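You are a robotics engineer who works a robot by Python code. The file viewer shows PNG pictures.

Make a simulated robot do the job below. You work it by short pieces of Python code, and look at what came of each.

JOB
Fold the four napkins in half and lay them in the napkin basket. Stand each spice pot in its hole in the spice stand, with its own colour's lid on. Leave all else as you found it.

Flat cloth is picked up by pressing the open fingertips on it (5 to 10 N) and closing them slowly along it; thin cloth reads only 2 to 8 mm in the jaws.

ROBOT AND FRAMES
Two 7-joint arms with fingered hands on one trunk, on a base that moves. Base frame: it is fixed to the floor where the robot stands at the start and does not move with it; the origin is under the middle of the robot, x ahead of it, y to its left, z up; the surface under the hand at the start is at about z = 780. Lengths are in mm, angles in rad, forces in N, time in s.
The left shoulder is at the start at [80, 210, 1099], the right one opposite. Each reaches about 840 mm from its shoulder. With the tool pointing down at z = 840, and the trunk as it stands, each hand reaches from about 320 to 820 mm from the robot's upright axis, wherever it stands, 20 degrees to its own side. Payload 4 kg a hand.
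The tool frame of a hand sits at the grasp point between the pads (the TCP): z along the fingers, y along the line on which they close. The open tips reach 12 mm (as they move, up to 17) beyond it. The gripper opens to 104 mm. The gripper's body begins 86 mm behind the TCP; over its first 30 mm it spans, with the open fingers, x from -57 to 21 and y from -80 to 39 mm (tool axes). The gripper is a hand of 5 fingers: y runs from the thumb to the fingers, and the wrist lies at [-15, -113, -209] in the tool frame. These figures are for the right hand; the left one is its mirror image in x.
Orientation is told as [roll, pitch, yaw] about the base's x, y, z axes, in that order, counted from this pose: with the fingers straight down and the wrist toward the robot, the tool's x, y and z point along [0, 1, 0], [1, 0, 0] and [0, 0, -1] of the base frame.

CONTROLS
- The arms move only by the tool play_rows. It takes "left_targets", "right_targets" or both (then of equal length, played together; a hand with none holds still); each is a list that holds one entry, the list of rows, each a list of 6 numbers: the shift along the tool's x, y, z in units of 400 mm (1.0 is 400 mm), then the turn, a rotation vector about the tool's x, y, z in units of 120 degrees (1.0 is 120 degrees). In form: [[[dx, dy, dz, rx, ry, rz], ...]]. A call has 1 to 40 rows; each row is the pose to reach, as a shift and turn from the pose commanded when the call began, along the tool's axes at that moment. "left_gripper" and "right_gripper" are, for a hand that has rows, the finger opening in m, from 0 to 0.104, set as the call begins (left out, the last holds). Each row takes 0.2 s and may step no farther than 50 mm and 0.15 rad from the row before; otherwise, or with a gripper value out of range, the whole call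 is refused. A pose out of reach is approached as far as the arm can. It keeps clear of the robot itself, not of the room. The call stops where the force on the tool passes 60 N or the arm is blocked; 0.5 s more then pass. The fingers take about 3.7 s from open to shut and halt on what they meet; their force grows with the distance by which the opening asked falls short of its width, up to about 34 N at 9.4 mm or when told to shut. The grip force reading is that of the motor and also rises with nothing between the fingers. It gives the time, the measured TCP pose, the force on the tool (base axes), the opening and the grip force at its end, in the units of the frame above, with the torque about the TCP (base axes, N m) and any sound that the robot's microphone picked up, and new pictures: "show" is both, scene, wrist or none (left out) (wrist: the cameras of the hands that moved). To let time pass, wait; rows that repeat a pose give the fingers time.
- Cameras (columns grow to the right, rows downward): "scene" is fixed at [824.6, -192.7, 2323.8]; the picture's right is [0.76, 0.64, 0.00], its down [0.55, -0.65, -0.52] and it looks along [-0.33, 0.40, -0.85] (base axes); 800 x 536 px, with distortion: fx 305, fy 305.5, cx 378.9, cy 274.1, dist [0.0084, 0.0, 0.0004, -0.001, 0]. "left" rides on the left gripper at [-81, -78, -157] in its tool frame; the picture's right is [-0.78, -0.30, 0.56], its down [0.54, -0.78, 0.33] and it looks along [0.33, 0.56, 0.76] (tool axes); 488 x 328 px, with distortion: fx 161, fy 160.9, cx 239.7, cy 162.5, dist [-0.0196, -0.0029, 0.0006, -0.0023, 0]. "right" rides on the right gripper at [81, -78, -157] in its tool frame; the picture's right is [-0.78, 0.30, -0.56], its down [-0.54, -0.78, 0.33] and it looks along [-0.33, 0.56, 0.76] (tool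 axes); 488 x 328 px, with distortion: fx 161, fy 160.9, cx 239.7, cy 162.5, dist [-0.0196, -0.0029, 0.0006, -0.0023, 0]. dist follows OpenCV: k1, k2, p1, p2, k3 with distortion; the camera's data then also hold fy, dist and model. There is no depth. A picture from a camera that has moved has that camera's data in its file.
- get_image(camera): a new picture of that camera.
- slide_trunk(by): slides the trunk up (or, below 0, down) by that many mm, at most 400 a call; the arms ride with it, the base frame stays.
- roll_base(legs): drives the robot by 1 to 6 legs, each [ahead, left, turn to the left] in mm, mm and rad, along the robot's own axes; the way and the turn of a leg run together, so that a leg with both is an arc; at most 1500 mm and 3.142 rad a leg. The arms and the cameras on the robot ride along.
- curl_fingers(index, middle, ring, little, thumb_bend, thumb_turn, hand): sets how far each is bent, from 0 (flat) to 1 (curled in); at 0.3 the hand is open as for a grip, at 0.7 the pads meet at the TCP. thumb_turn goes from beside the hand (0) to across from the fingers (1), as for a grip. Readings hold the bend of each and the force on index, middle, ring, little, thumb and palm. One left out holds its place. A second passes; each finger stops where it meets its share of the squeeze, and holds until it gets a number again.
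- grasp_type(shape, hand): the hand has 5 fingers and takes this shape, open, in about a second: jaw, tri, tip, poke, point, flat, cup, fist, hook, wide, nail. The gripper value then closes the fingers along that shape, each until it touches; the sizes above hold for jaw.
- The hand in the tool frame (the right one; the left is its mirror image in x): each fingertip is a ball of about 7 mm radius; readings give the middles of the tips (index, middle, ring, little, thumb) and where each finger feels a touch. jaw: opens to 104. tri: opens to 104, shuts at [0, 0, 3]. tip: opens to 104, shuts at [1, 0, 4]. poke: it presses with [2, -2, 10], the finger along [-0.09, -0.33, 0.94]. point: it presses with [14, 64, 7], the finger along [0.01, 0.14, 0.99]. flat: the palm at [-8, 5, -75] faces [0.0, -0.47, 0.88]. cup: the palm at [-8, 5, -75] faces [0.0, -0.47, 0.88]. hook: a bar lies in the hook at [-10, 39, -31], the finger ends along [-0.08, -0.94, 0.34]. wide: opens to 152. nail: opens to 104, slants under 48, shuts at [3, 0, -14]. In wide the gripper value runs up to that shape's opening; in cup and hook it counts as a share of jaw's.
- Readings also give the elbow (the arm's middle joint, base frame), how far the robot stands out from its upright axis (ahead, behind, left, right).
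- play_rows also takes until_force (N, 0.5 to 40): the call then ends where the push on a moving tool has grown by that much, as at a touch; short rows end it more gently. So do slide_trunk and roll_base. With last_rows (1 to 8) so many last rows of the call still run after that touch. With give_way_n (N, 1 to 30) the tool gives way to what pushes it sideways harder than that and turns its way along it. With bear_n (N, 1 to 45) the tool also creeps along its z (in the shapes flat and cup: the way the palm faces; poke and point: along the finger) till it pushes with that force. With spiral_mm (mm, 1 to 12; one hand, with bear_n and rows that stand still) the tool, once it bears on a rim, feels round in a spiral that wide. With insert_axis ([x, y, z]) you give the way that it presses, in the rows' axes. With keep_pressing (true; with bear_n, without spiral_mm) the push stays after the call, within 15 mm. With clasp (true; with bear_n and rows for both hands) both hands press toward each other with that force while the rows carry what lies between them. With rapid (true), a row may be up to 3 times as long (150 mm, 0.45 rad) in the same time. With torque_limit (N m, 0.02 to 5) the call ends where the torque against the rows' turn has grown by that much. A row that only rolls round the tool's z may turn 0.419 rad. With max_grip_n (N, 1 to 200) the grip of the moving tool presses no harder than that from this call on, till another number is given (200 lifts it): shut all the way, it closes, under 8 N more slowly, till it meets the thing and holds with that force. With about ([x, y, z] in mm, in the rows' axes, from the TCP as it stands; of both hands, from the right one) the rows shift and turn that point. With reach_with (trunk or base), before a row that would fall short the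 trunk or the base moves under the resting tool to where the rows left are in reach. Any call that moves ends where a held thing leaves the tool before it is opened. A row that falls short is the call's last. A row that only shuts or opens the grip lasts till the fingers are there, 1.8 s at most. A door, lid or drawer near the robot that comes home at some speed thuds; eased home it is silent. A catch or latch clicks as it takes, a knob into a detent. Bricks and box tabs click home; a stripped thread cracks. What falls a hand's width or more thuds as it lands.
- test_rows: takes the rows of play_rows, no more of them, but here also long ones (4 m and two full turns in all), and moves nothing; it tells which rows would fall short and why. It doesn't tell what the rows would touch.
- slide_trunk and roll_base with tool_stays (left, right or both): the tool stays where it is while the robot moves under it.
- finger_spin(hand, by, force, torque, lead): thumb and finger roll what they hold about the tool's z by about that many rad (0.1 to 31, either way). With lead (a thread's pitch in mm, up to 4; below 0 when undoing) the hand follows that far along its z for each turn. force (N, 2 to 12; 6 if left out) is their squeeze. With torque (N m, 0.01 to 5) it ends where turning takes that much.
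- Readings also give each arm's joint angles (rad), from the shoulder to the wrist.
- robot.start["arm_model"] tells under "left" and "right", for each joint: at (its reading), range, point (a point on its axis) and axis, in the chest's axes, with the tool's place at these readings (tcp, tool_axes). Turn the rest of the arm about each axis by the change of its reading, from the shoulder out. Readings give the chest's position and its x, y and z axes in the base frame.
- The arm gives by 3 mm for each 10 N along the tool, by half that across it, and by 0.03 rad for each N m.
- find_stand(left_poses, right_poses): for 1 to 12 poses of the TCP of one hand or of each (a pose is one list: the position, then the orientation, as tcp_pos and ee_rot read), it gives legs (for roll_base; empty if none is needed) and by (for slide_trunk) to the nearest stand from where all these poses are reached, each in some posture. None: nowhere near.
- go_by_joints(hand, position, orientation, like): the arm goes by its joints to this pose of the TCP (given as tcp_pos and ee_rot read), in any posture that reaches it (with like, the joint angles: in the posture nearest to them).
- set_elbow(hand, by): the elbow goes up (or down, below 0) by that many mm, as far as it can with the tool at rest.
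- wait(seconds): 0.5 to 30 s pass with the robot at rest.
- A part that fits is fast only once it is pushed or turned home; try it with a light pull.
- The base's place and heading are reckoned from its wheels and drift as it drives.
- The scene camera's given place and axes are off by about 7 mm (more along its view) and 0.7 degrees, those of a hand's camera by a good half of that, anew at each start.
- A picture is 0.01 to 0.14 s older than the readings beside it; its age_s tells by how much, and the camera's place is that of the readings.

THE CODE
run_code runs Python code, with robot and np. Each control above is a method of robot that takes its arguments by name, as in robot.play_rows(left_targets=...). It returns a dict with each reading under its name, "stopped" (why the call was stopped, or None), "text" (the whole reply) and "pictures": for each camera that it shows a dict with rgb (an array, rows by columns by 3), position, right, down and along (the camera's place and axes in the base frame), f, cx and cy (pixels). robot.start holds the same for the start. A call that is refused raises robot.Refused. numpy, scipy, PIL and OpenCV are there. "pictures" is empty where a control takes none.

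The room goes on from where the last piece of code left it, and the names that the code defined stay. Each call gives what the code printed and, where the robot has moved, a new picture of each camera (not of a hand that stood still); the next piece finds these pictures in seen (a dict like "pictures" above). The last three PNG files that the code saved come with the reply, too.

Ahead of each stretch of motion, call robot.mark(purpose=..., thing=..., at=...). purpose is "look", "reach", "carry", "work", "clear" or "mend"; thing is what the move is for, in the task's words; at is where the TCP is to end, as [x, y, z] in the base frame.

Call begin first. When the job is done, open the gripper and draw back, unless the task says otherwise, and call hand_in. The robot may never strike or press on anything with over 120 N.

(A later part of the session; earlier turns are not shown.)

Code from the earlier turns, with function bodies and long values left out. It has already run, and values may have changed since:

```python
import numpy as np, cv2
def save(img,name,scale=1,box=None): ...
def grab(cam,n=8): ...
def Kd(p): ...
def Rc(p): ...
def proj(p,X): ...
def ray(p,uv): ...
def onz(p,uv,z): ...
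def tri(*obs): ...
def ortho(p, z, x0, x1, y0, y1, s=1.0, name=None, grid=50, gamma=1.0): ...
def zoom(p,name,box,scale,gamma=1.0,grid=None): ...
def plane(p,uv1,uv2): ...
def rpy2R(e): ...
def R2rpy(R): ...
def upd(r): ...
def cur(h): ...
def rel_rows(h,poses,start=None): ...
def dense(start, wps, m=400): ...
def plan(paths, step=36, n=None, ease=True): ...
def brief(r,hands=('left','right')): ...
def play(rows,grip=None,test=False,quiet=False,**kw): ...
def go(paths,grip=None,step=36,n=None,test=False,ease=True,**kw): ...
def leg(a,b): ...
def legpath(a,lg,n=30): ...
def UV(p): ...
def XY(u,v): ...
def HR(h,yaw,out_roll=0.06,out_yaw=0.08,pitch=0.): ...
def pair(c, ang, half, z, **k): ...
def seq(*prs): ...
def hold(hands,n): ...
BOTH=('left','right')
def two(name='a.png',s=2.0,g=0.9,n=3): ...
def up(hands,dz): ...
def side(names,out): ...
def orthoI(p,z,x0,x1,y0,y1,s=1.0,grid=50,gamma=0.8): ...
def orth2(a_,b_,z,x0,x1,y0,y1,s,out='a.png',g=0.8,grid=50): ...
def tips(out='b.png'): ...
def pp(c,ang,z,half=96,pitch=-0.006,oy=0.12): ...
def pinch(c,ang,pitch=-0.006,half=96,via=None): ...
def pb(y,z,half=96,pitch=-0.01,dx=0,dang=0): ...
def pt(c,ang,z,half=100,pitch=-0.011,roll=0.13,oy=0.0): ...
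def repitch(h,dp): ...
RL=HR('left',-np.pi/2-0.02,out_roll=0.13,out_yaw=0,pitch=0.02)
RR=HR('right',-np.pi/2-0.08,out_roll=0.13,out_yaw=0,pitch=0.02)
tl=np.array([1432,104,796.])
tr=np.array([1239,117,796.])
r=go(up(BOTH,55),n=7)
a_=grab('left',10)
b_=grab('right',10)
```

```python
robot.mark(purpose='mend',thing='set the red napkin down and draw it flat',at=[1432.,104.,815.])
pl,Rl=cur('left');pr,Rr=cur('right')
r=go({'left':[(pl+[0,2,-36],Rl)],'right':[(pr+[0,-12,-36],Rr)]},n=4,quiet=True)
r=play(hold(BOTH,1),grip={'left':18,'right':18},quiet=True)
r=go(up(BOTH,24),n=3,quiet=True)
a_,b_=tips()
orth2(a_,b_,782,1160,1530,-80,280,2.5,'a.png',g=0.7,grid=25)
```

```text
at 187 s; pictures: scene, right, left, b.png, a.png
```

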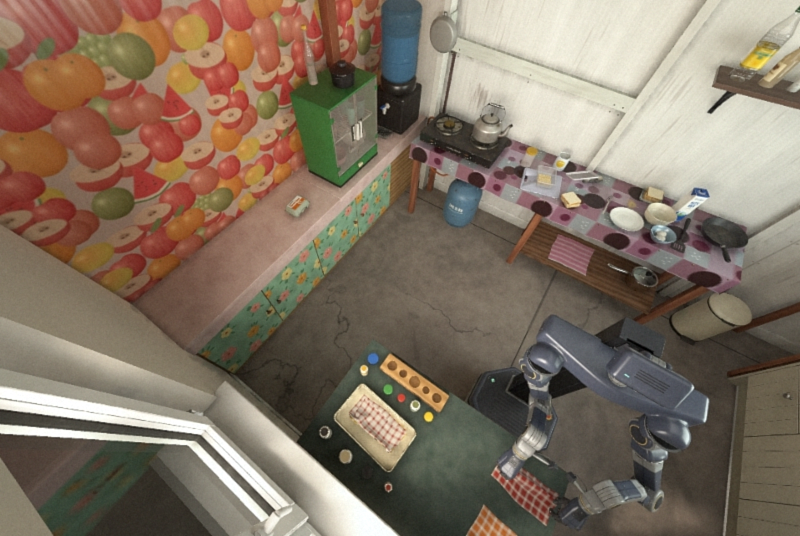

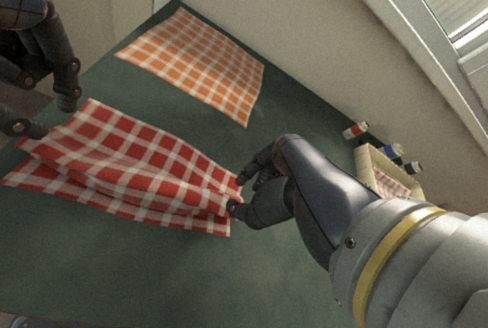

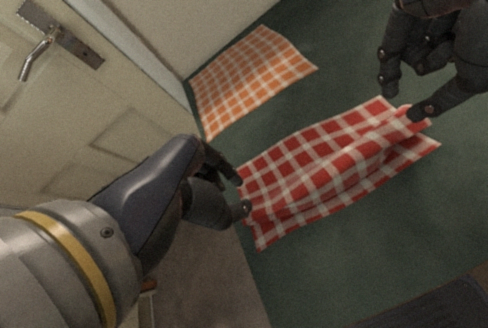

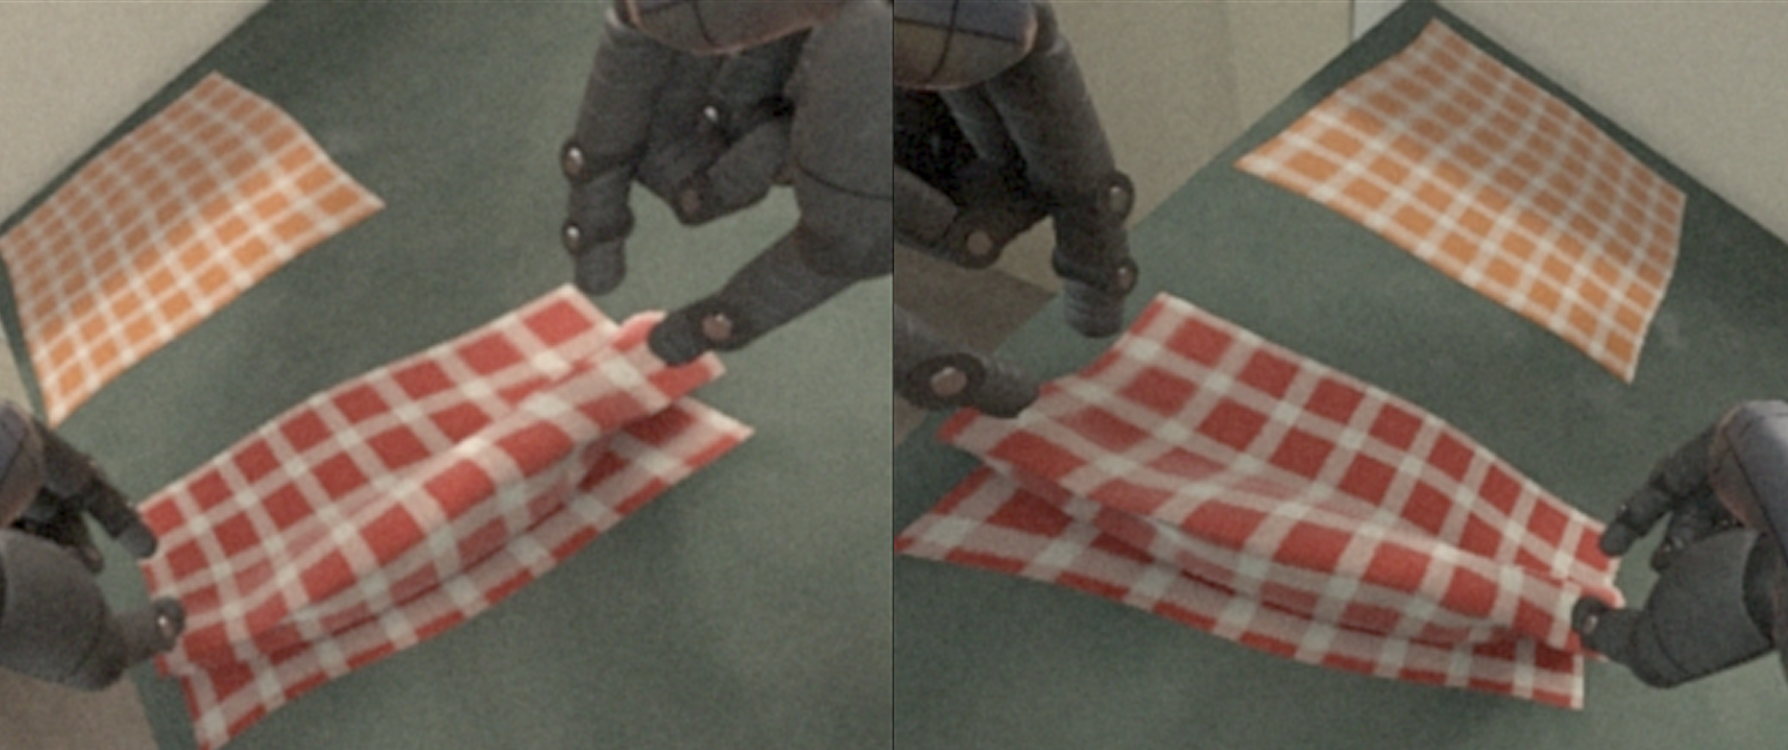

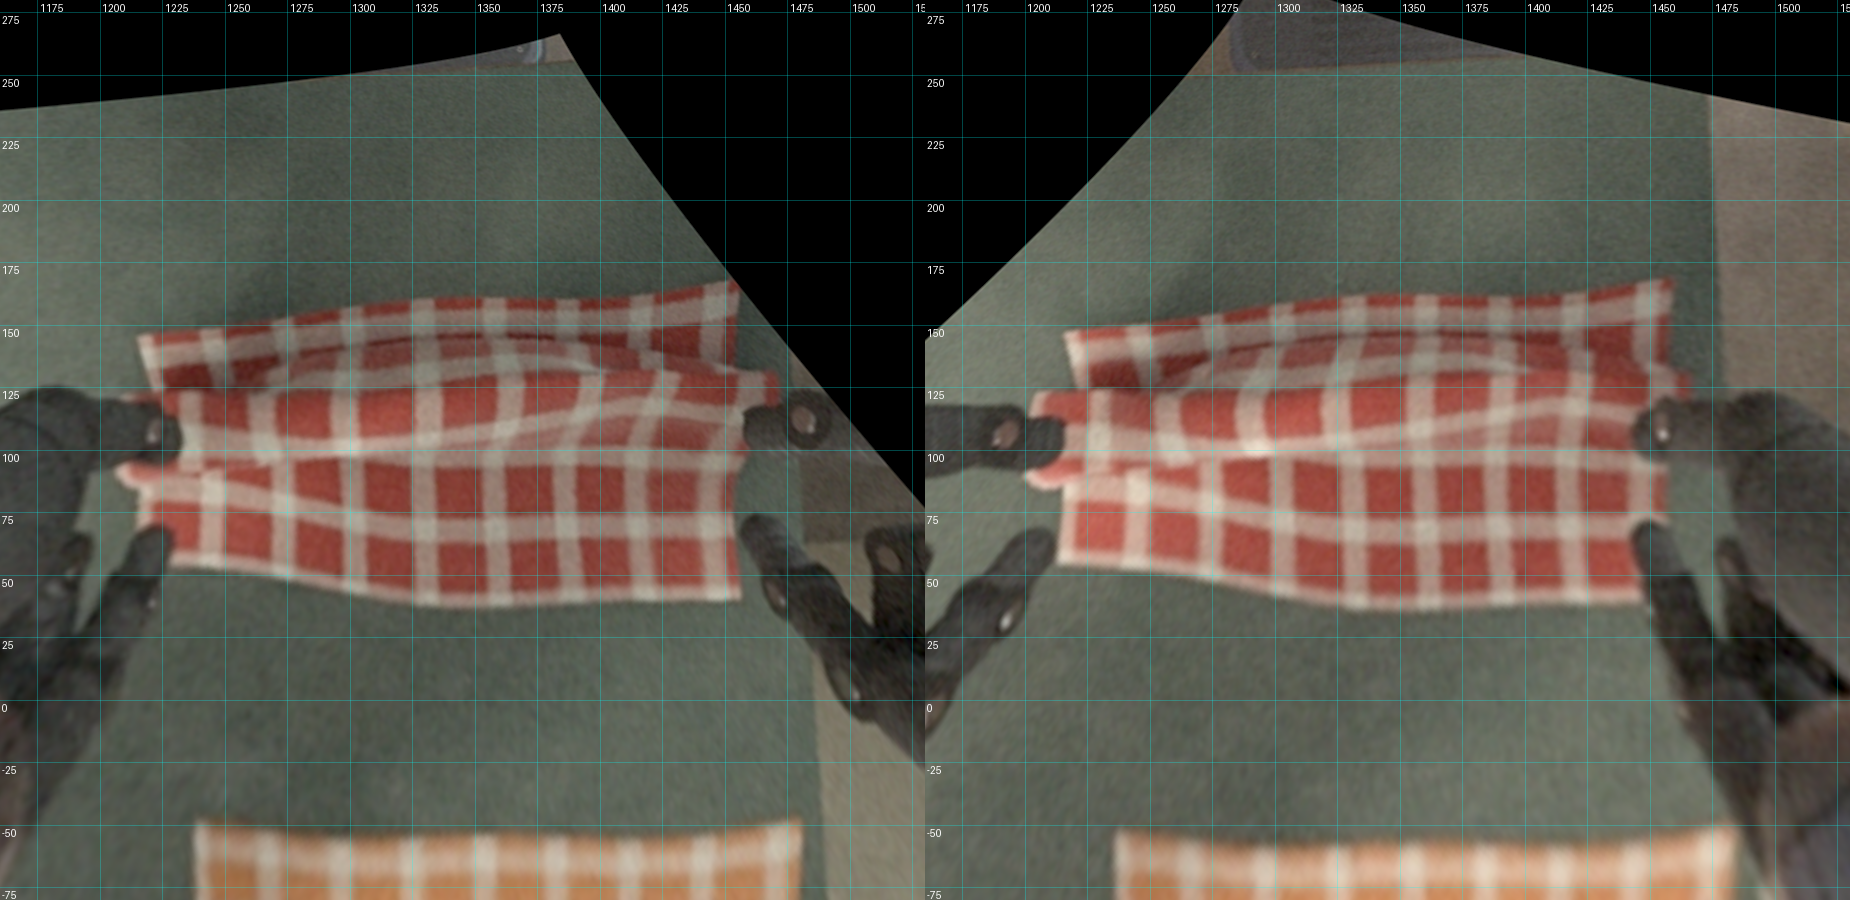

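```python
K0=dict(out_roll=0.13,out_yaw=0.0,pitch=0.005)
RL=HR('left',-np.pi/2,**K0);RR=HR('right',-np.pi/2,**K0)
tl=np.array([1432,58,795.]);tr=np.array([1238,67,795.])
r=go({'left':[(tl+[0,0,28],RL),(tl,RL)],'right':[(tr+[0,0,28],RR),(tr,RR)]},n=8,grip={'left':2,'right':2},quiet=True)
r=play(hold(BOTH,5),bear_n=5.5)
pl,Rl=cur('left');pr,Rr=cur('right')
r=go({'left':[(pl+[2,-66,0],Rl)],'right':[(pr+[0,-86,0],Rr)]},n=12,bear_n=5.5)
a_,b_=tips()
S_=grab('scene',4)
side([orthoI(b_,782,1160,1530,-80,280,1.7,25),orthoI(a_,782,1160,1530,-80,280,1.7,25),orthoI(S_,782,1160,1530,-80,280,1.7,25)],'c.png')
```

```text
t 191.1 stopped: None base [1293.0, 549.7, -1.509] chest z 1098.3
  left [1430.7, 58.1, 793.1] [-0.131, 0.007, -1.576] F [0.3, 1.4, 7.4] open 0.0 grip 7.9 ff [0.1, 0.0, 0.1, 0.1, 0.1, 0.0] elb [1662.0, 363.0, 868.0]
  right [1238.6, 68.9, 793.1] [0.131, 0.009, -1.573] F [-0.9, 4.9, 5.9] open 0.0 grip 7.7 ff [0.1, 0.0, 0.1, 0.1, 0.0, 0.0] elb [1224.0, 428.0, 830.0]
  >> left_mean force: [0.86, 0.87, 3.95]
  >> right_mean force: [-0.9, 3.18, 4.78]
  >> left joints allow a turn about the tool's z of: [3.491, -2.094]
  >> right joints allow a turn about the tool's z of: [3.142, -3.84]
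t 194.0 stopped: None base [1293.0, 549.6, -1.509] chest z 1098.2
  left [1433.3, -7.3, 793.5] [-0.129, 0.01, -1.576] F [-2.0, 5.4, 6.3] open 0.0 grip 8.1 ff [0.0, 0.0, 0.0, 0.0, 0.0, 0.0] elb [1656.0, 319.0, 892.0]
  right [1239.1, -17.5, 793.5] [0.133, 0.009, -1.573] F [-0.4, 4.4, 4.7] open 0.0 grip 7.4 ff [0.0, 0.1, 0.1, 0.0, 0.1, 0.1] elb [1255.0, 357.0, 866.0]
  >> left joints allow a turn about the tool's z of: [2.443, -2.618]
  >> right joints allow a turn about the tool's z of: [2.443, -2.618]
at 197 s; pictures: scene, right, left, b.png, c.png
```

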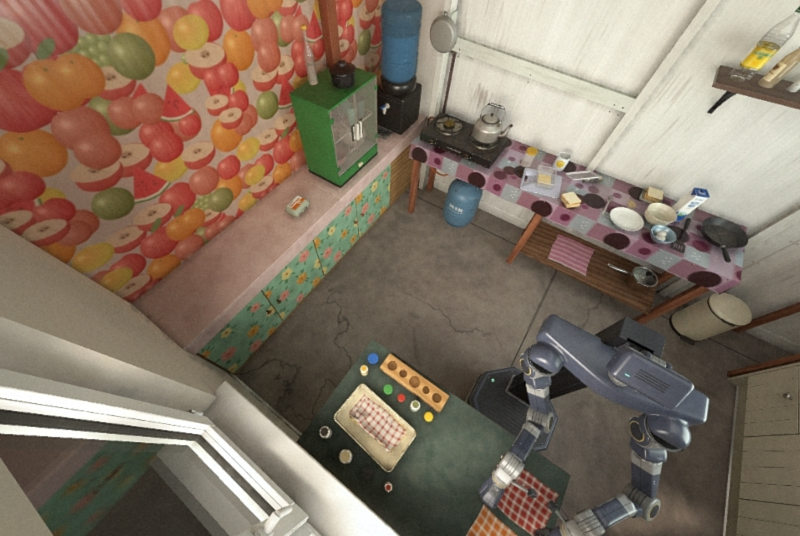

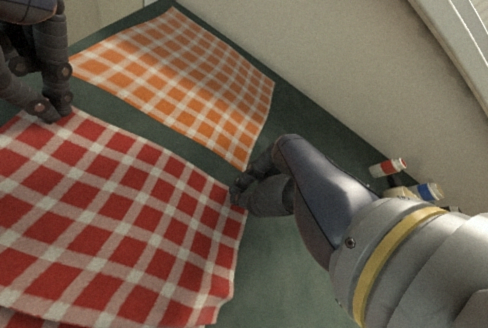

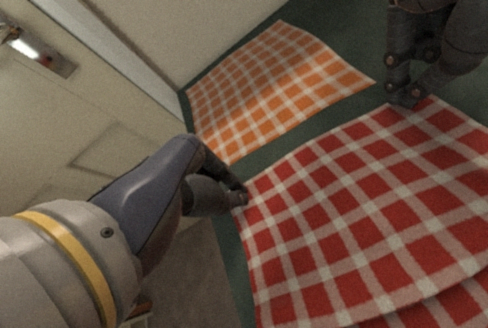

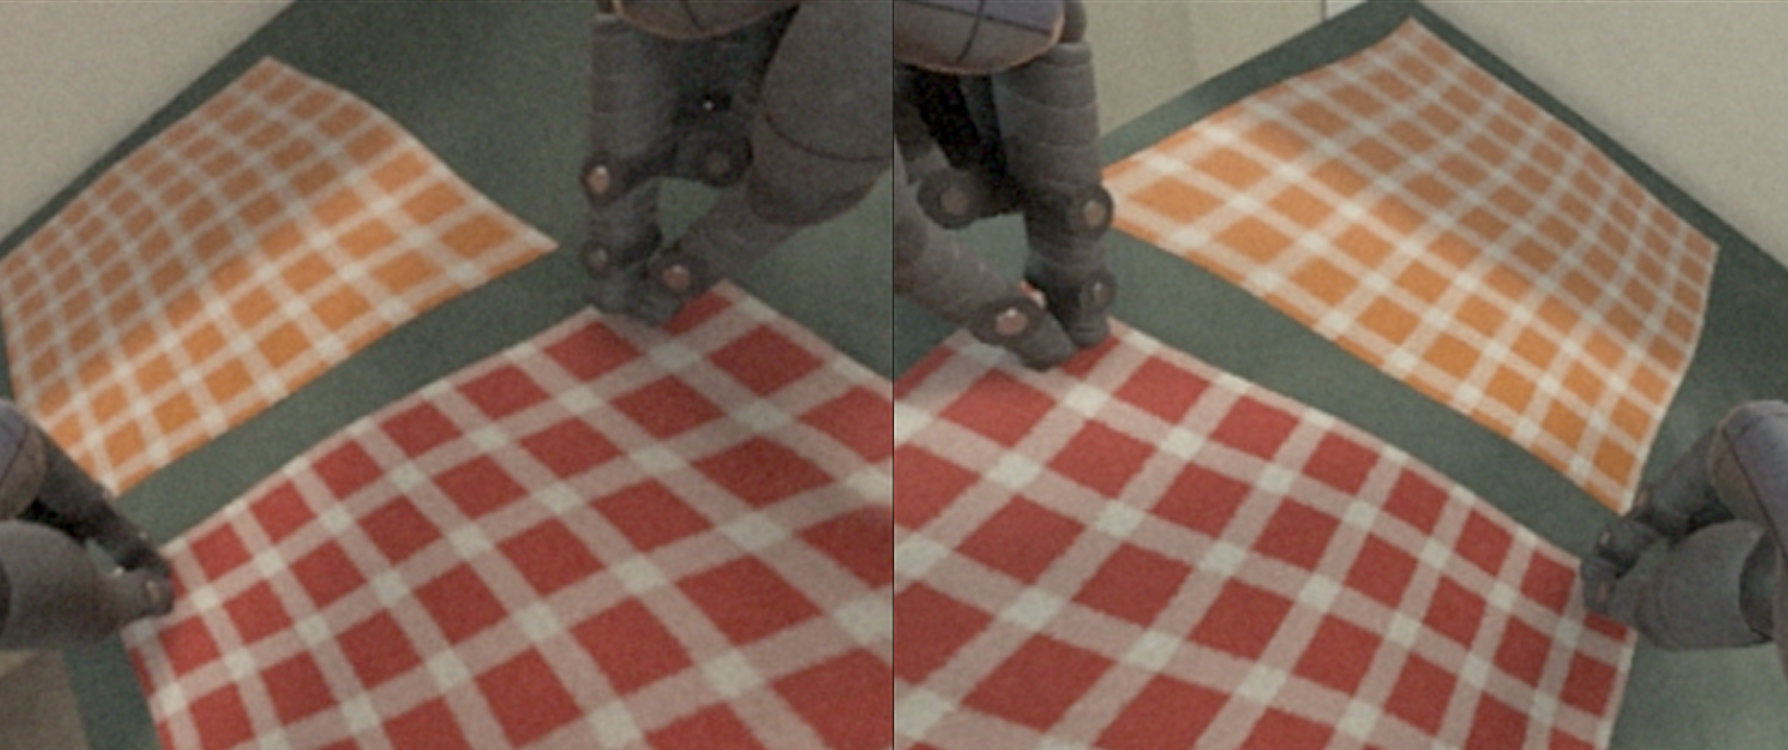

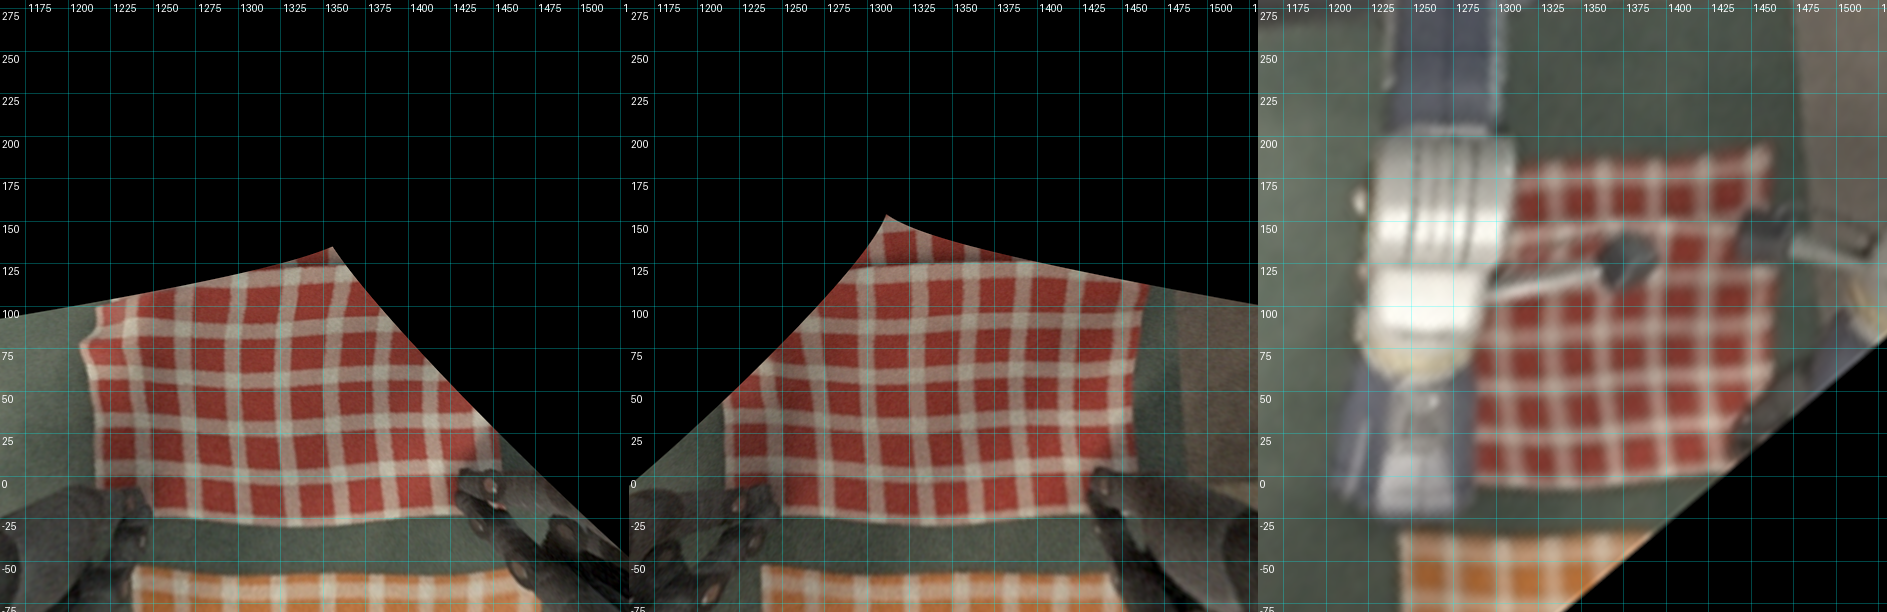

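```python
tl=np.array([1432,150,795.]);tr=np.array([1240,138,795.])
pl,Rl=cur('left');pr,Rr=cur('right')
r=go({'left':[(pl+[0,0,22],RL),(tl+[0,-60,45],RL),(tl+[0,0,32],RL)],'right':[(pr+[0,0,22],RR),(tr+[0,-60,45],RR),(tr+[0,0,32],RR)]},step=28)
a_,b_=tips()
orth2(a_,b_,782,1160,1530,-80,280,2.5,'a.png',g=0.7,grid=25)
```

```text
t 201.0 stopped: None base [1293.0, 549.6, -1.509] chest z 1098.1
  left [1431.8, 148.7, 824.1] [-0.128, -0.002, -1.566] F [0.5, -0.8, 0.9] open 0.0 grip 3.2 ff [0.1, 0.0, 0.0, 0.1, 0.1, 0.1] elb [1659.0, 412.0, 847.0]
  right [1239.4, 137.0, 824.3] [0.129, 0.003, -1.566] F [-1.7, 1.3, -0.5] open 0.0 grip 2.8 ff [0.1, 0.0, 0.0, 0.0, 0.0, 0.1] elb [1191.0, 460.0, 815.0]
  >> left joints allow a turn about the tool's z of: [4.014, -0.524]
  >> right joints allow a turn about the tool's z of: [3.491, -1.222]
at 202 s; pictures: scene, right, left, b.png, a.png
```

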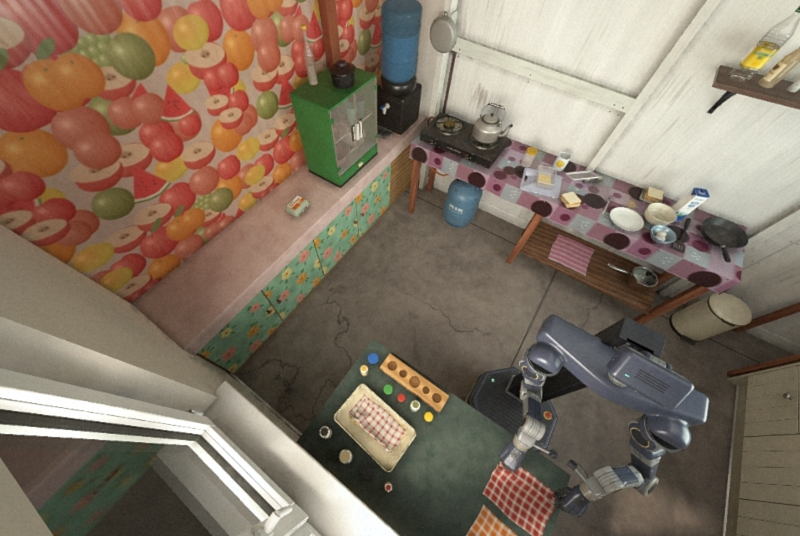

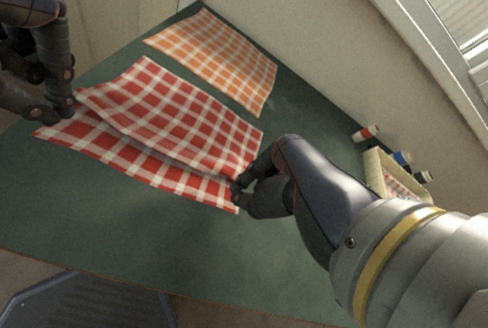

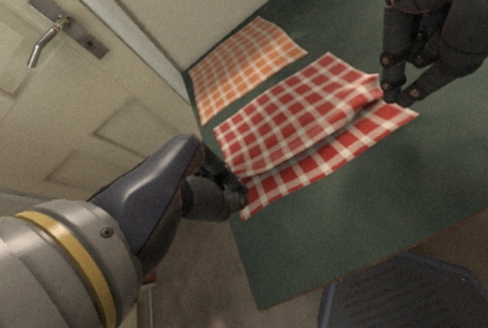

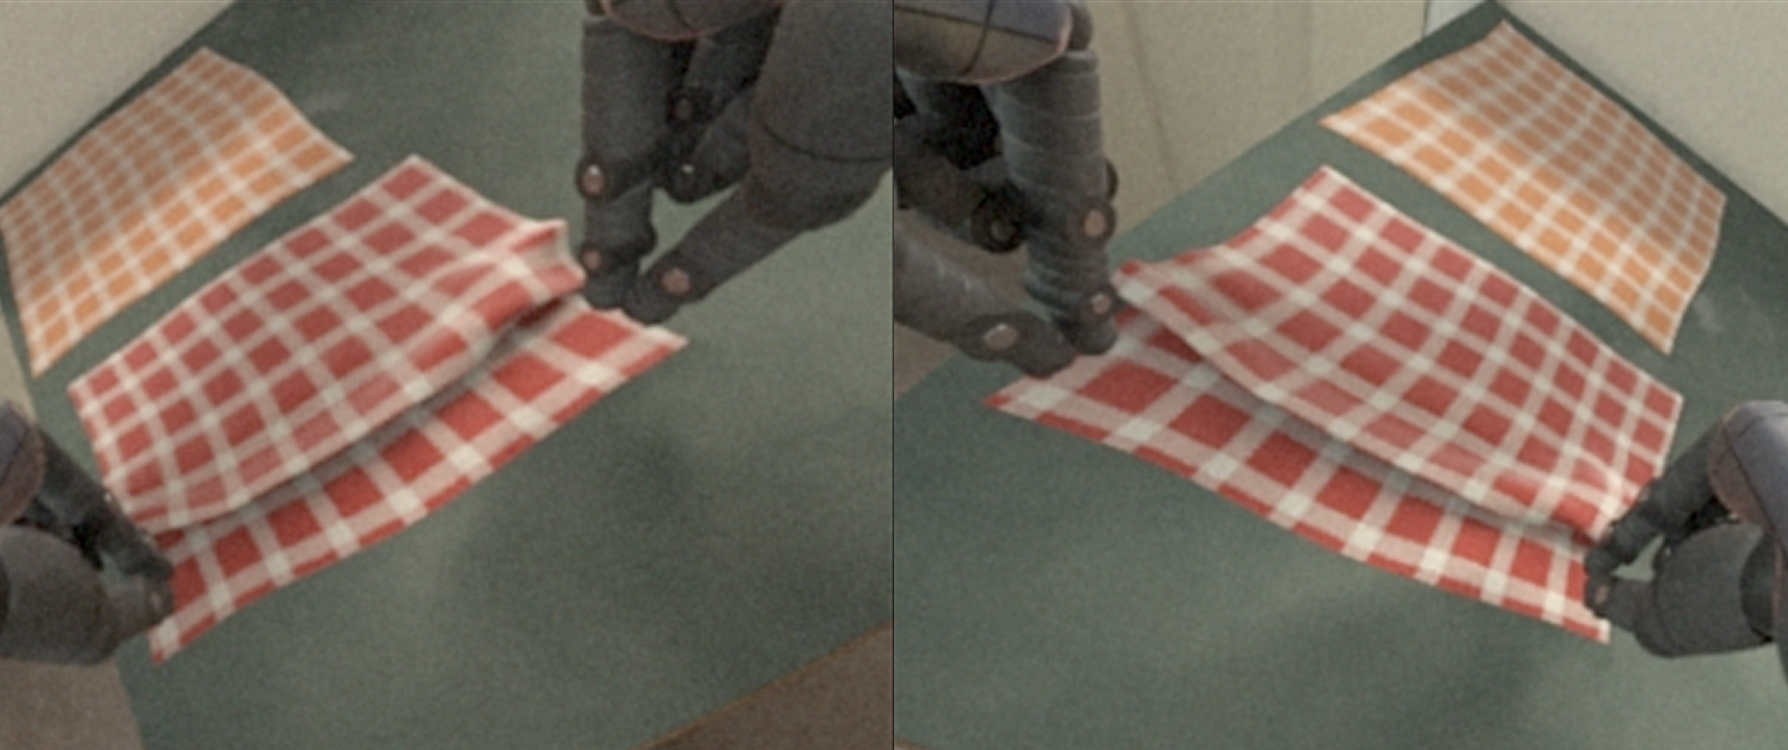

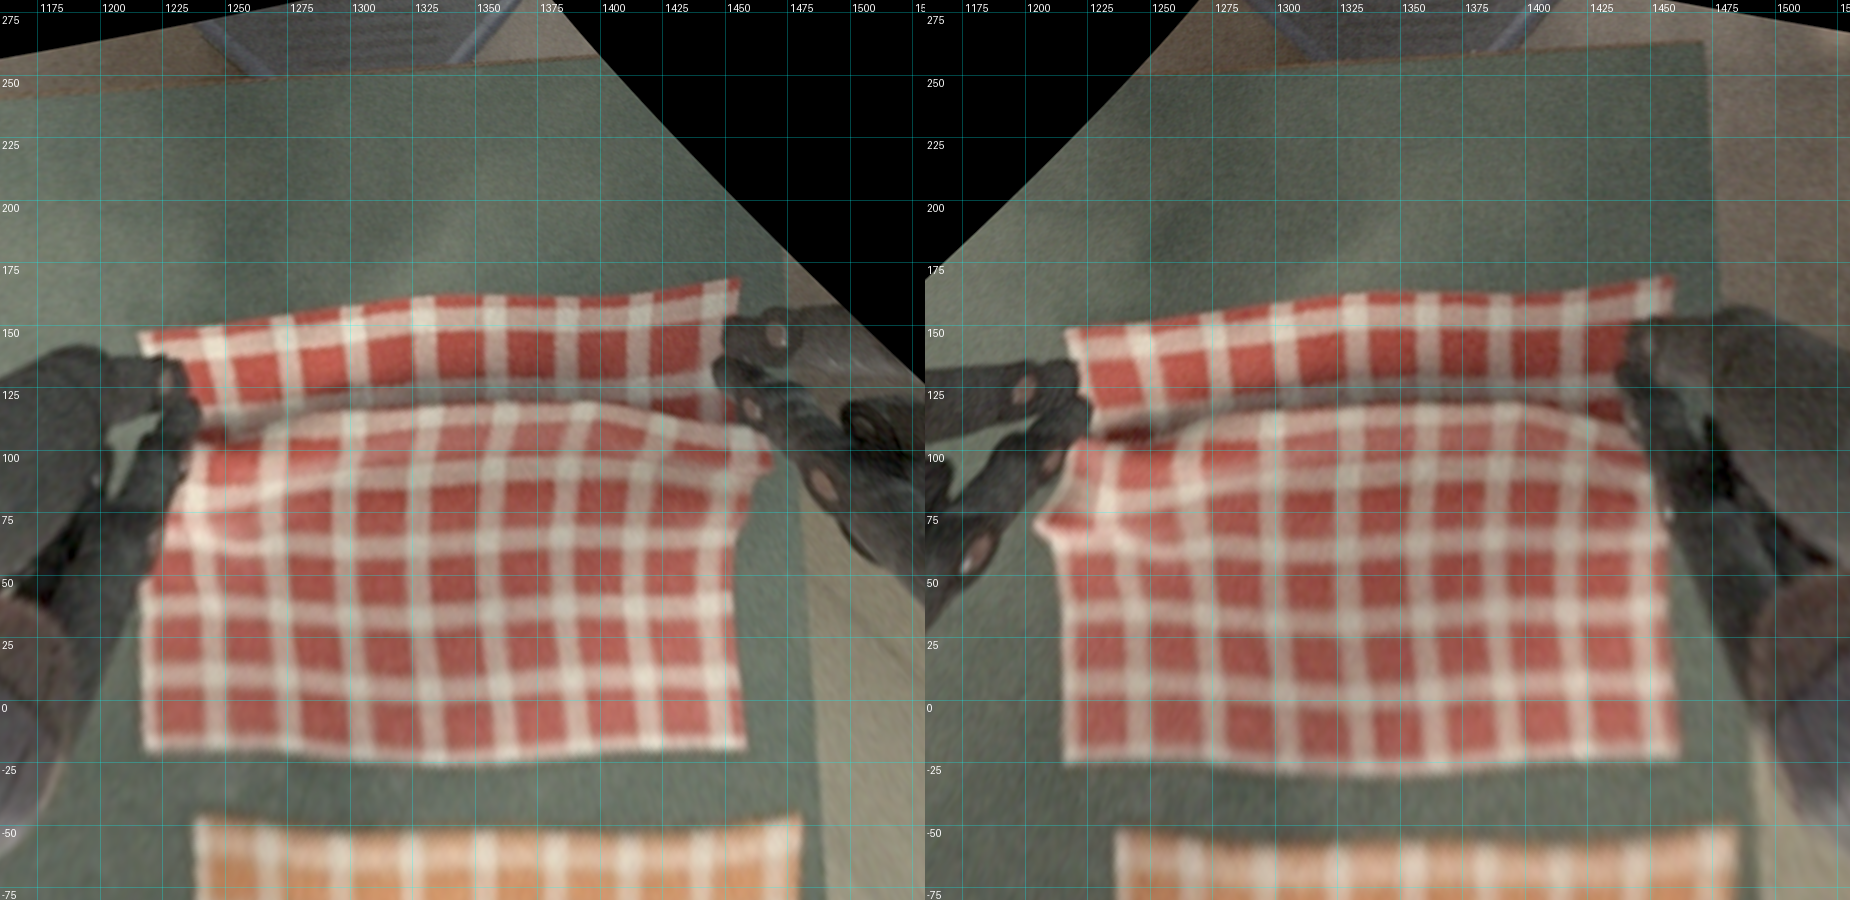

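```python
print(cur('left'),cur('right'))
pl,pr=tips()
orth2(pl,pr,782,1180,1520,-80,260,2.5,'a.png')
```

```text
(array([1431.8,  148.7,  824.1]), array([[ 0.992,  0.005, -0.128],
       [ 0.005, -1.   , -0.003],
       [-0.128,  0.002, -0.992]])) (array([1239.4,  137. ,  824.3]), array([[ 0.992,  0.005,  0.129],
       [ 0.004, -1.   ,  0.004],
       [ 0.129, -0.003, -0.992]]))
at 204 s; pictures: b.png, a.png
```

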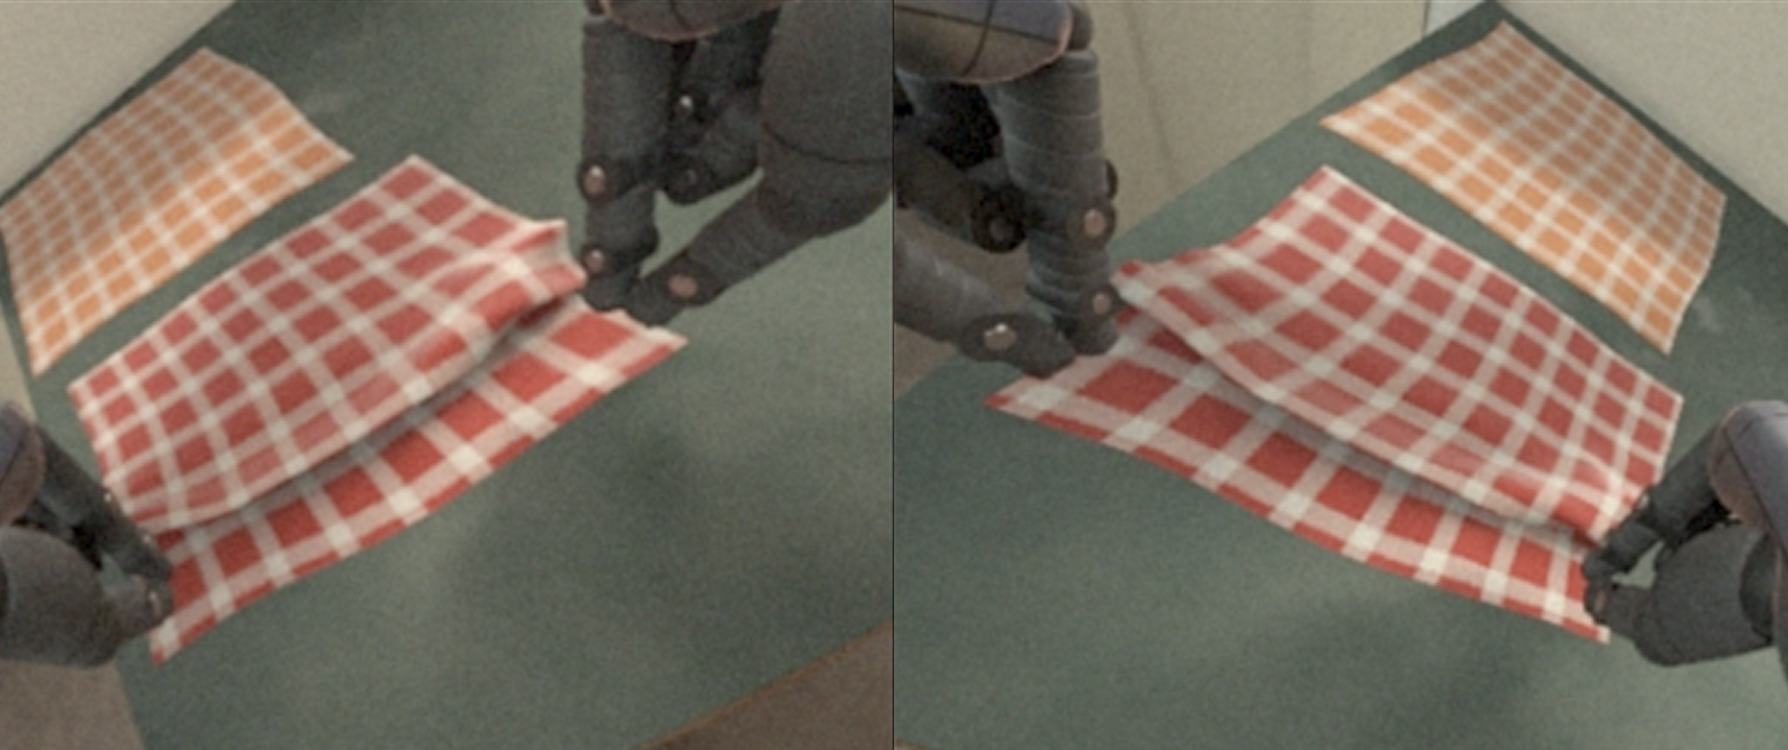

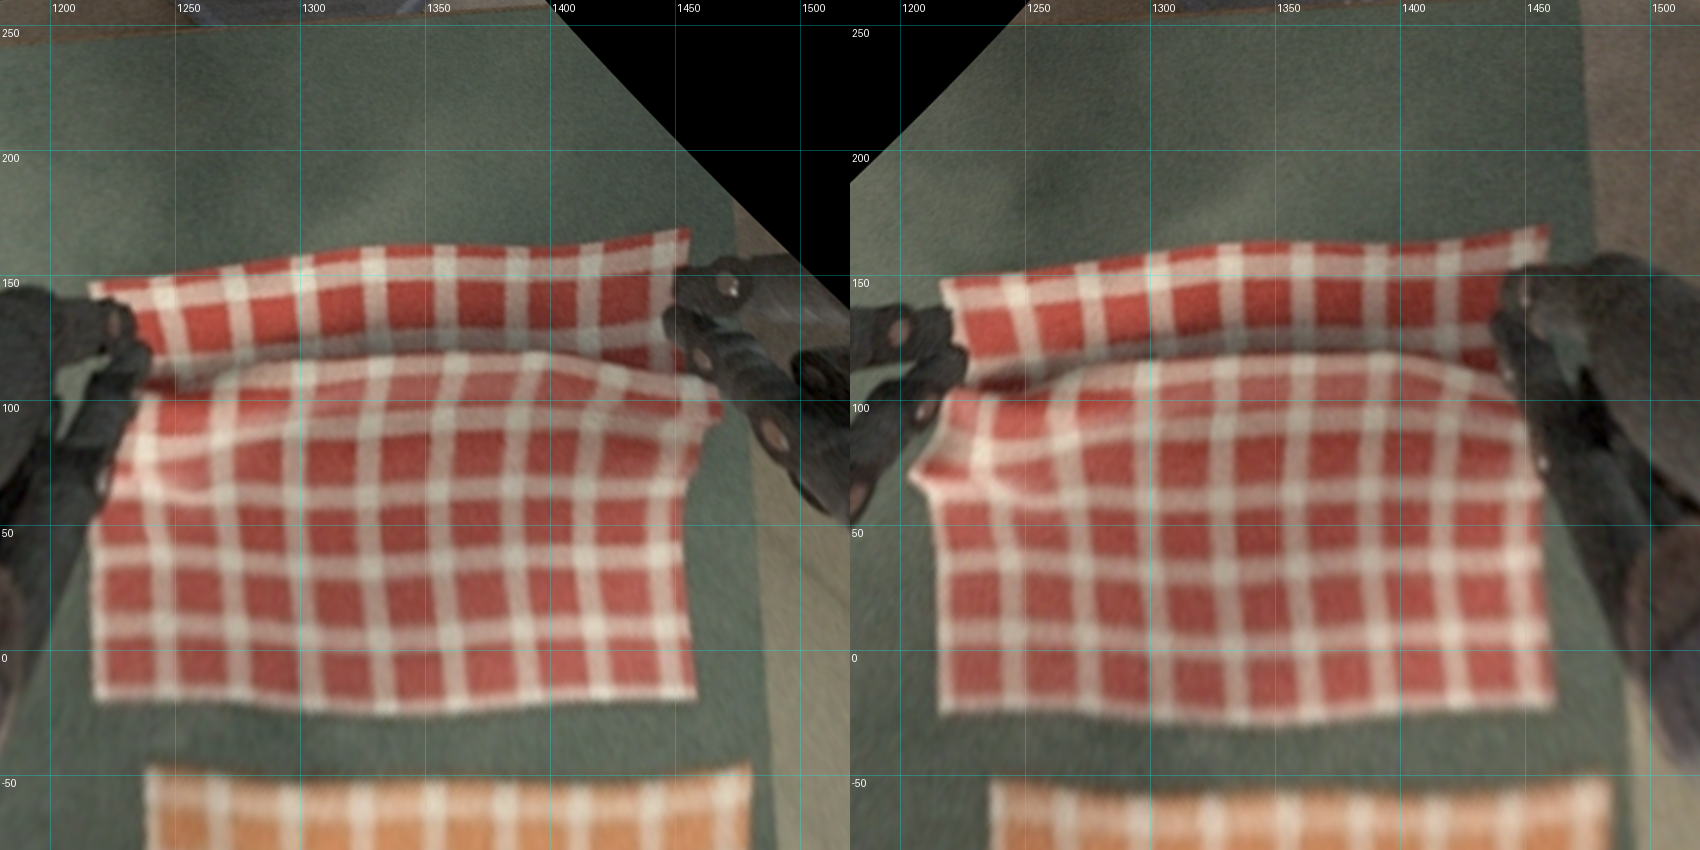

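```python
robot.mark(purpose='mend',thing='red napkin',at=[1336,198,793])
r=go({'left':[(np.array([1432,151,794.5]),RL)],'right':[(np.array([1240,138,794.5]),RR)]},n=4,quiet=True)
r=play(hold(BOTH,4),bear_n=5.5)
pl_,pr_=cur('left')[0],cur('right')[0]
r=go({'left':[(pl_+[1,44,0],RL)],'right':[(pr_+[-1,58,0],RR)]},n=8,bear_n=5.5)
pl,pr=tips()
orth2(pl,pr,782,1180,1520,-80,260,2.5,'a.png')
```

```text
t 207.0 stopped: None base [1293.0, 549.7, -1.509] chest z 1098.2
  left [1431.0, 153.2, 792.6] [-0.133, 0.007, -1.576] F [-0.4, 2.6, 5.5] open 0.0 grip 7.9 ff [0.1, 0.0, 0.1, 0.0, 0.0, 0.0] elb [1651.0, 445.0, 835.0]
  right [1240.4, 139.5, 792.6] [0.131, 0.005, -1.573] F [-2.2, 3.7, 5.5] open 0.0 grip 8.1 ff [0.1, 0.0, 0.1, 0.0, 0.0, 0.1] elb [1141.0, 472.0, 802.0]
  >> left_mean force: [-0.24, 1.46, 3.97]
  >> right_mean force: [-1.87, 1.77, 3.76]
  >> left joints allow a turn about the tool's z of: [4.014, -0.698]
  >> right joints allow a turn about the tool's z of: [3.491, -1.396]
t 209.3 stopped: None base [1293.0, 549.7, -1.509] chest z 1098.1
  left [1431.8, 194.7, 791.9] [-0.129, 0.0, -1.567] F [-1.5, -2.5, 3.8] open 0.0 grip 8.2 ff [0.0, 0.0, 0.0, 0.0, 0.0, 0.1] elb [1662.0, 481.0, 839.0]
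  right [1239.1, 195.0, 792.6] [0.131, 0.0, -1.574] F [0.8, -2.5, 5.3] open 0.0 grip 8.4 ff [0.0, 0.1, 0.0, 0.0, 0.0, 0.1] elb [1024.0, 462.0, 805.0]
  >> left joints allow a turn about the tool's z of: [4.363, -0.698]
  >> right joints allow a turn about the tool's z of: [3.665, -1.222]
at 210 s; pictures: scene, right, left, b.png, a.png
```

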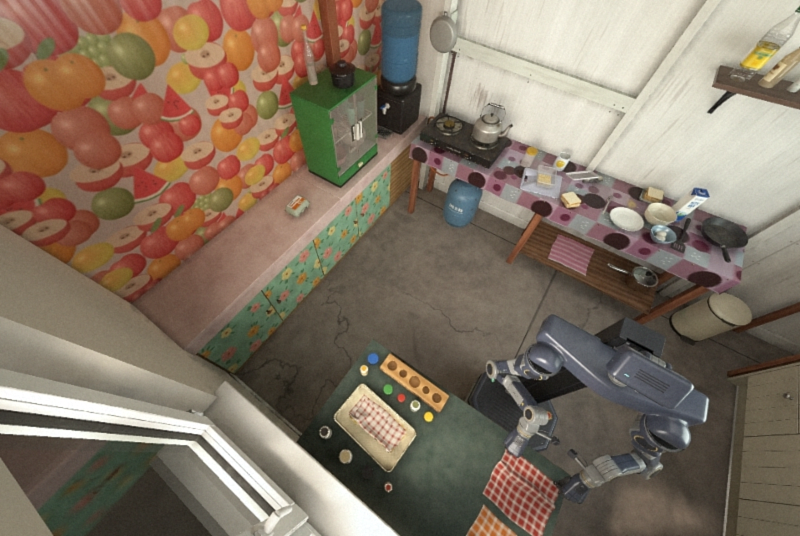

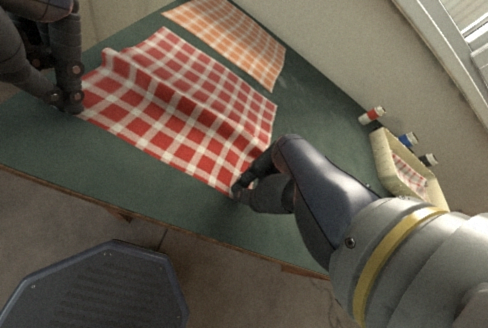

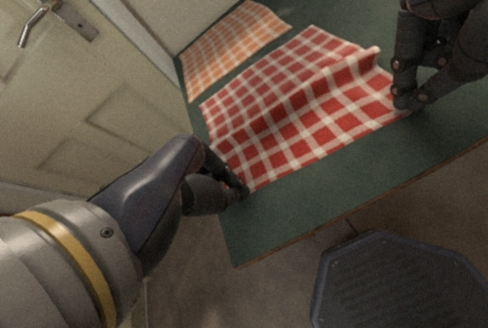

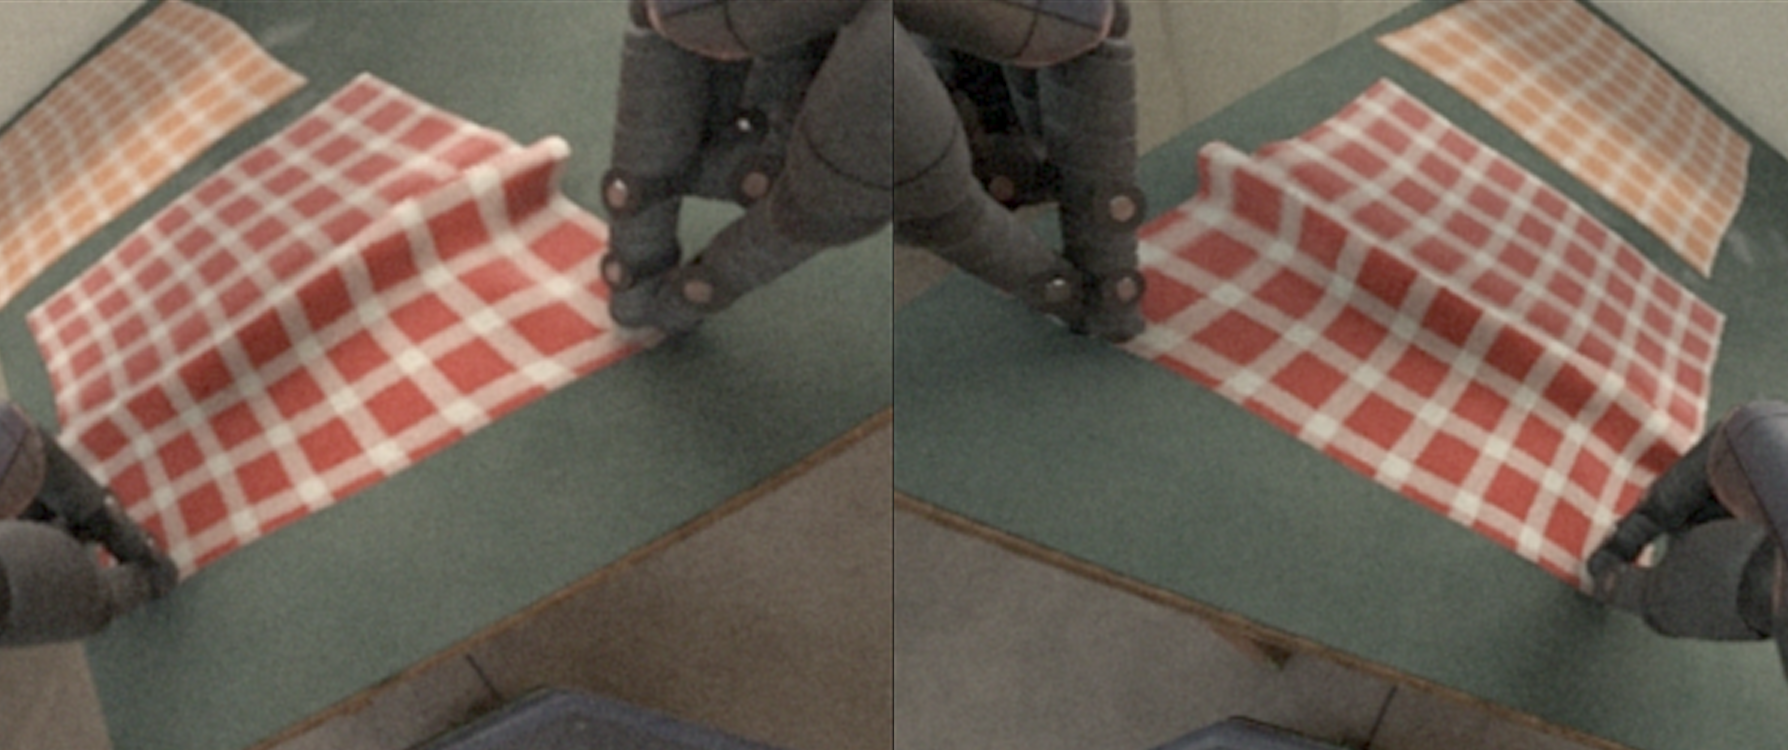

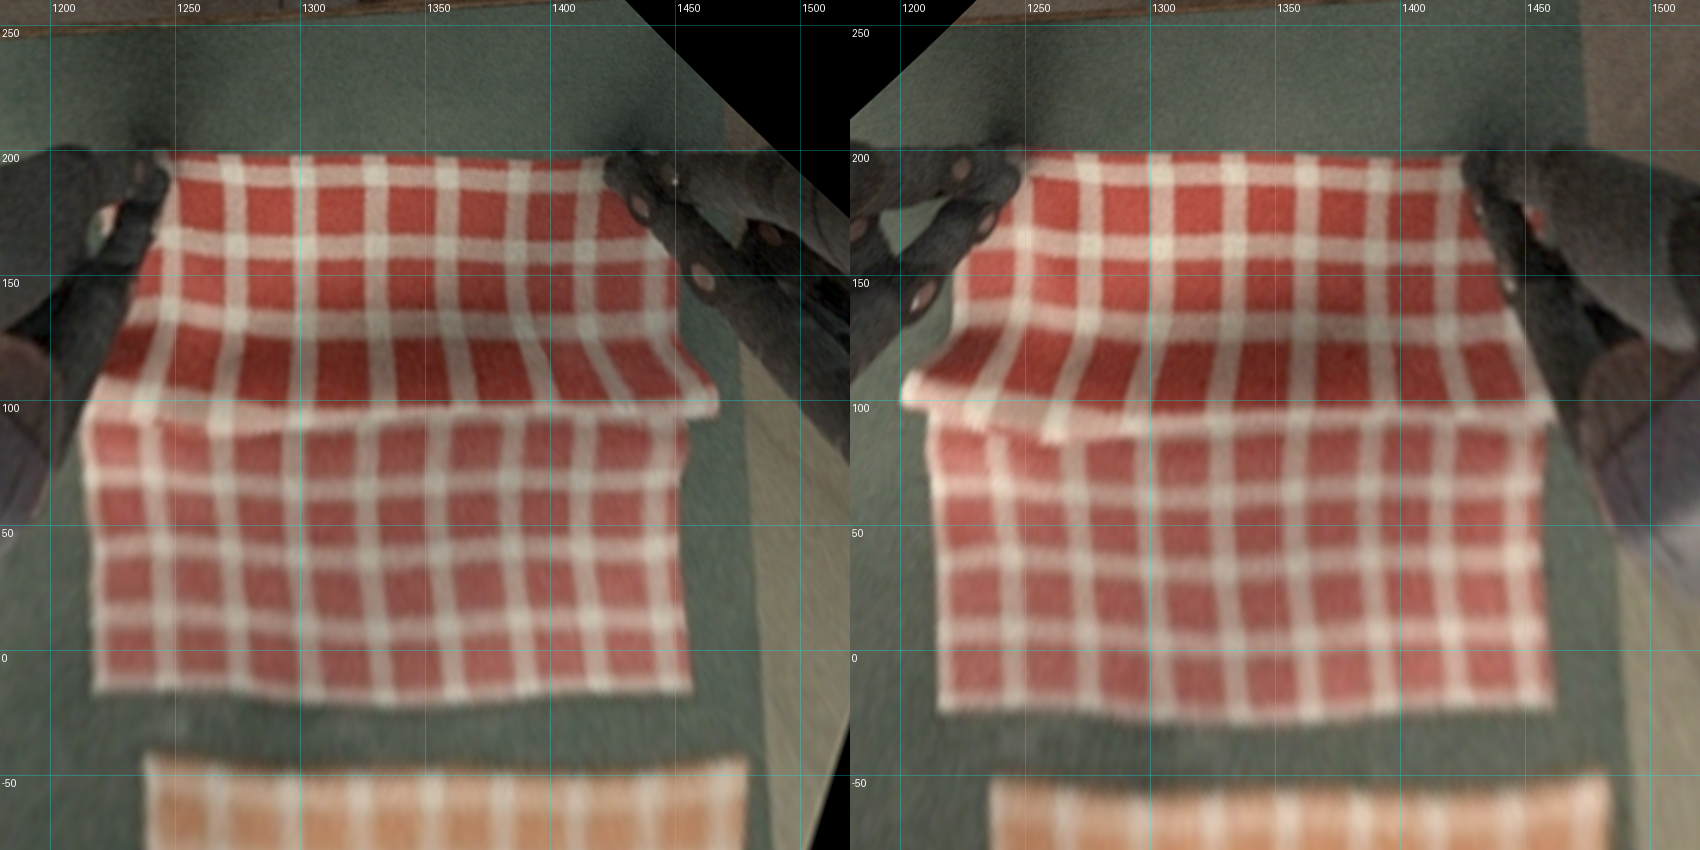

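```python
pl_,pr_=cur('left')[0],cur('right')[0]
r=go({'left':[(pl_+[0,26,0],RL)],'right':[(pr_+[0,28,0],RR)]},n=5,bear_n=6.5)
pl,pr=tips()
orth2(pl,pr,782,1180,1520,-80,260,2.5,'a.png')
```

```text
t 213.6 stopped: None base [1293.0, 549.6, -1.509] chest z 1098.1
  left [1431.6, 219.8, 791.5] [-0.129, 0.005, -1.566] F [-0.2, -3.9, 6.7] open 0.0 grip 7.9 ff [0.1, 0.0, 0.0, 0.0, 0.0, 0.0] elb [1680.0, 495.0, 851.0]
  right [1239.1, 221.9, 792.6] [0.134, 0.002, -1.571] F [-0.7, -4.3, 7.4] open 0.0 grip 7.7 ff [0.0, 0.0, 0.1, 0.0, 0.1, 0.0] elb [990.0, 456.0, 815.0]
  >> left joints allow a turn about the tool's z of: [4.363, -2.269]
  >> right joints allow a turn about the tool's z of: [3.665, -1.396]
at 214 s; pictures: scene, right, left, b.png, a.png
```

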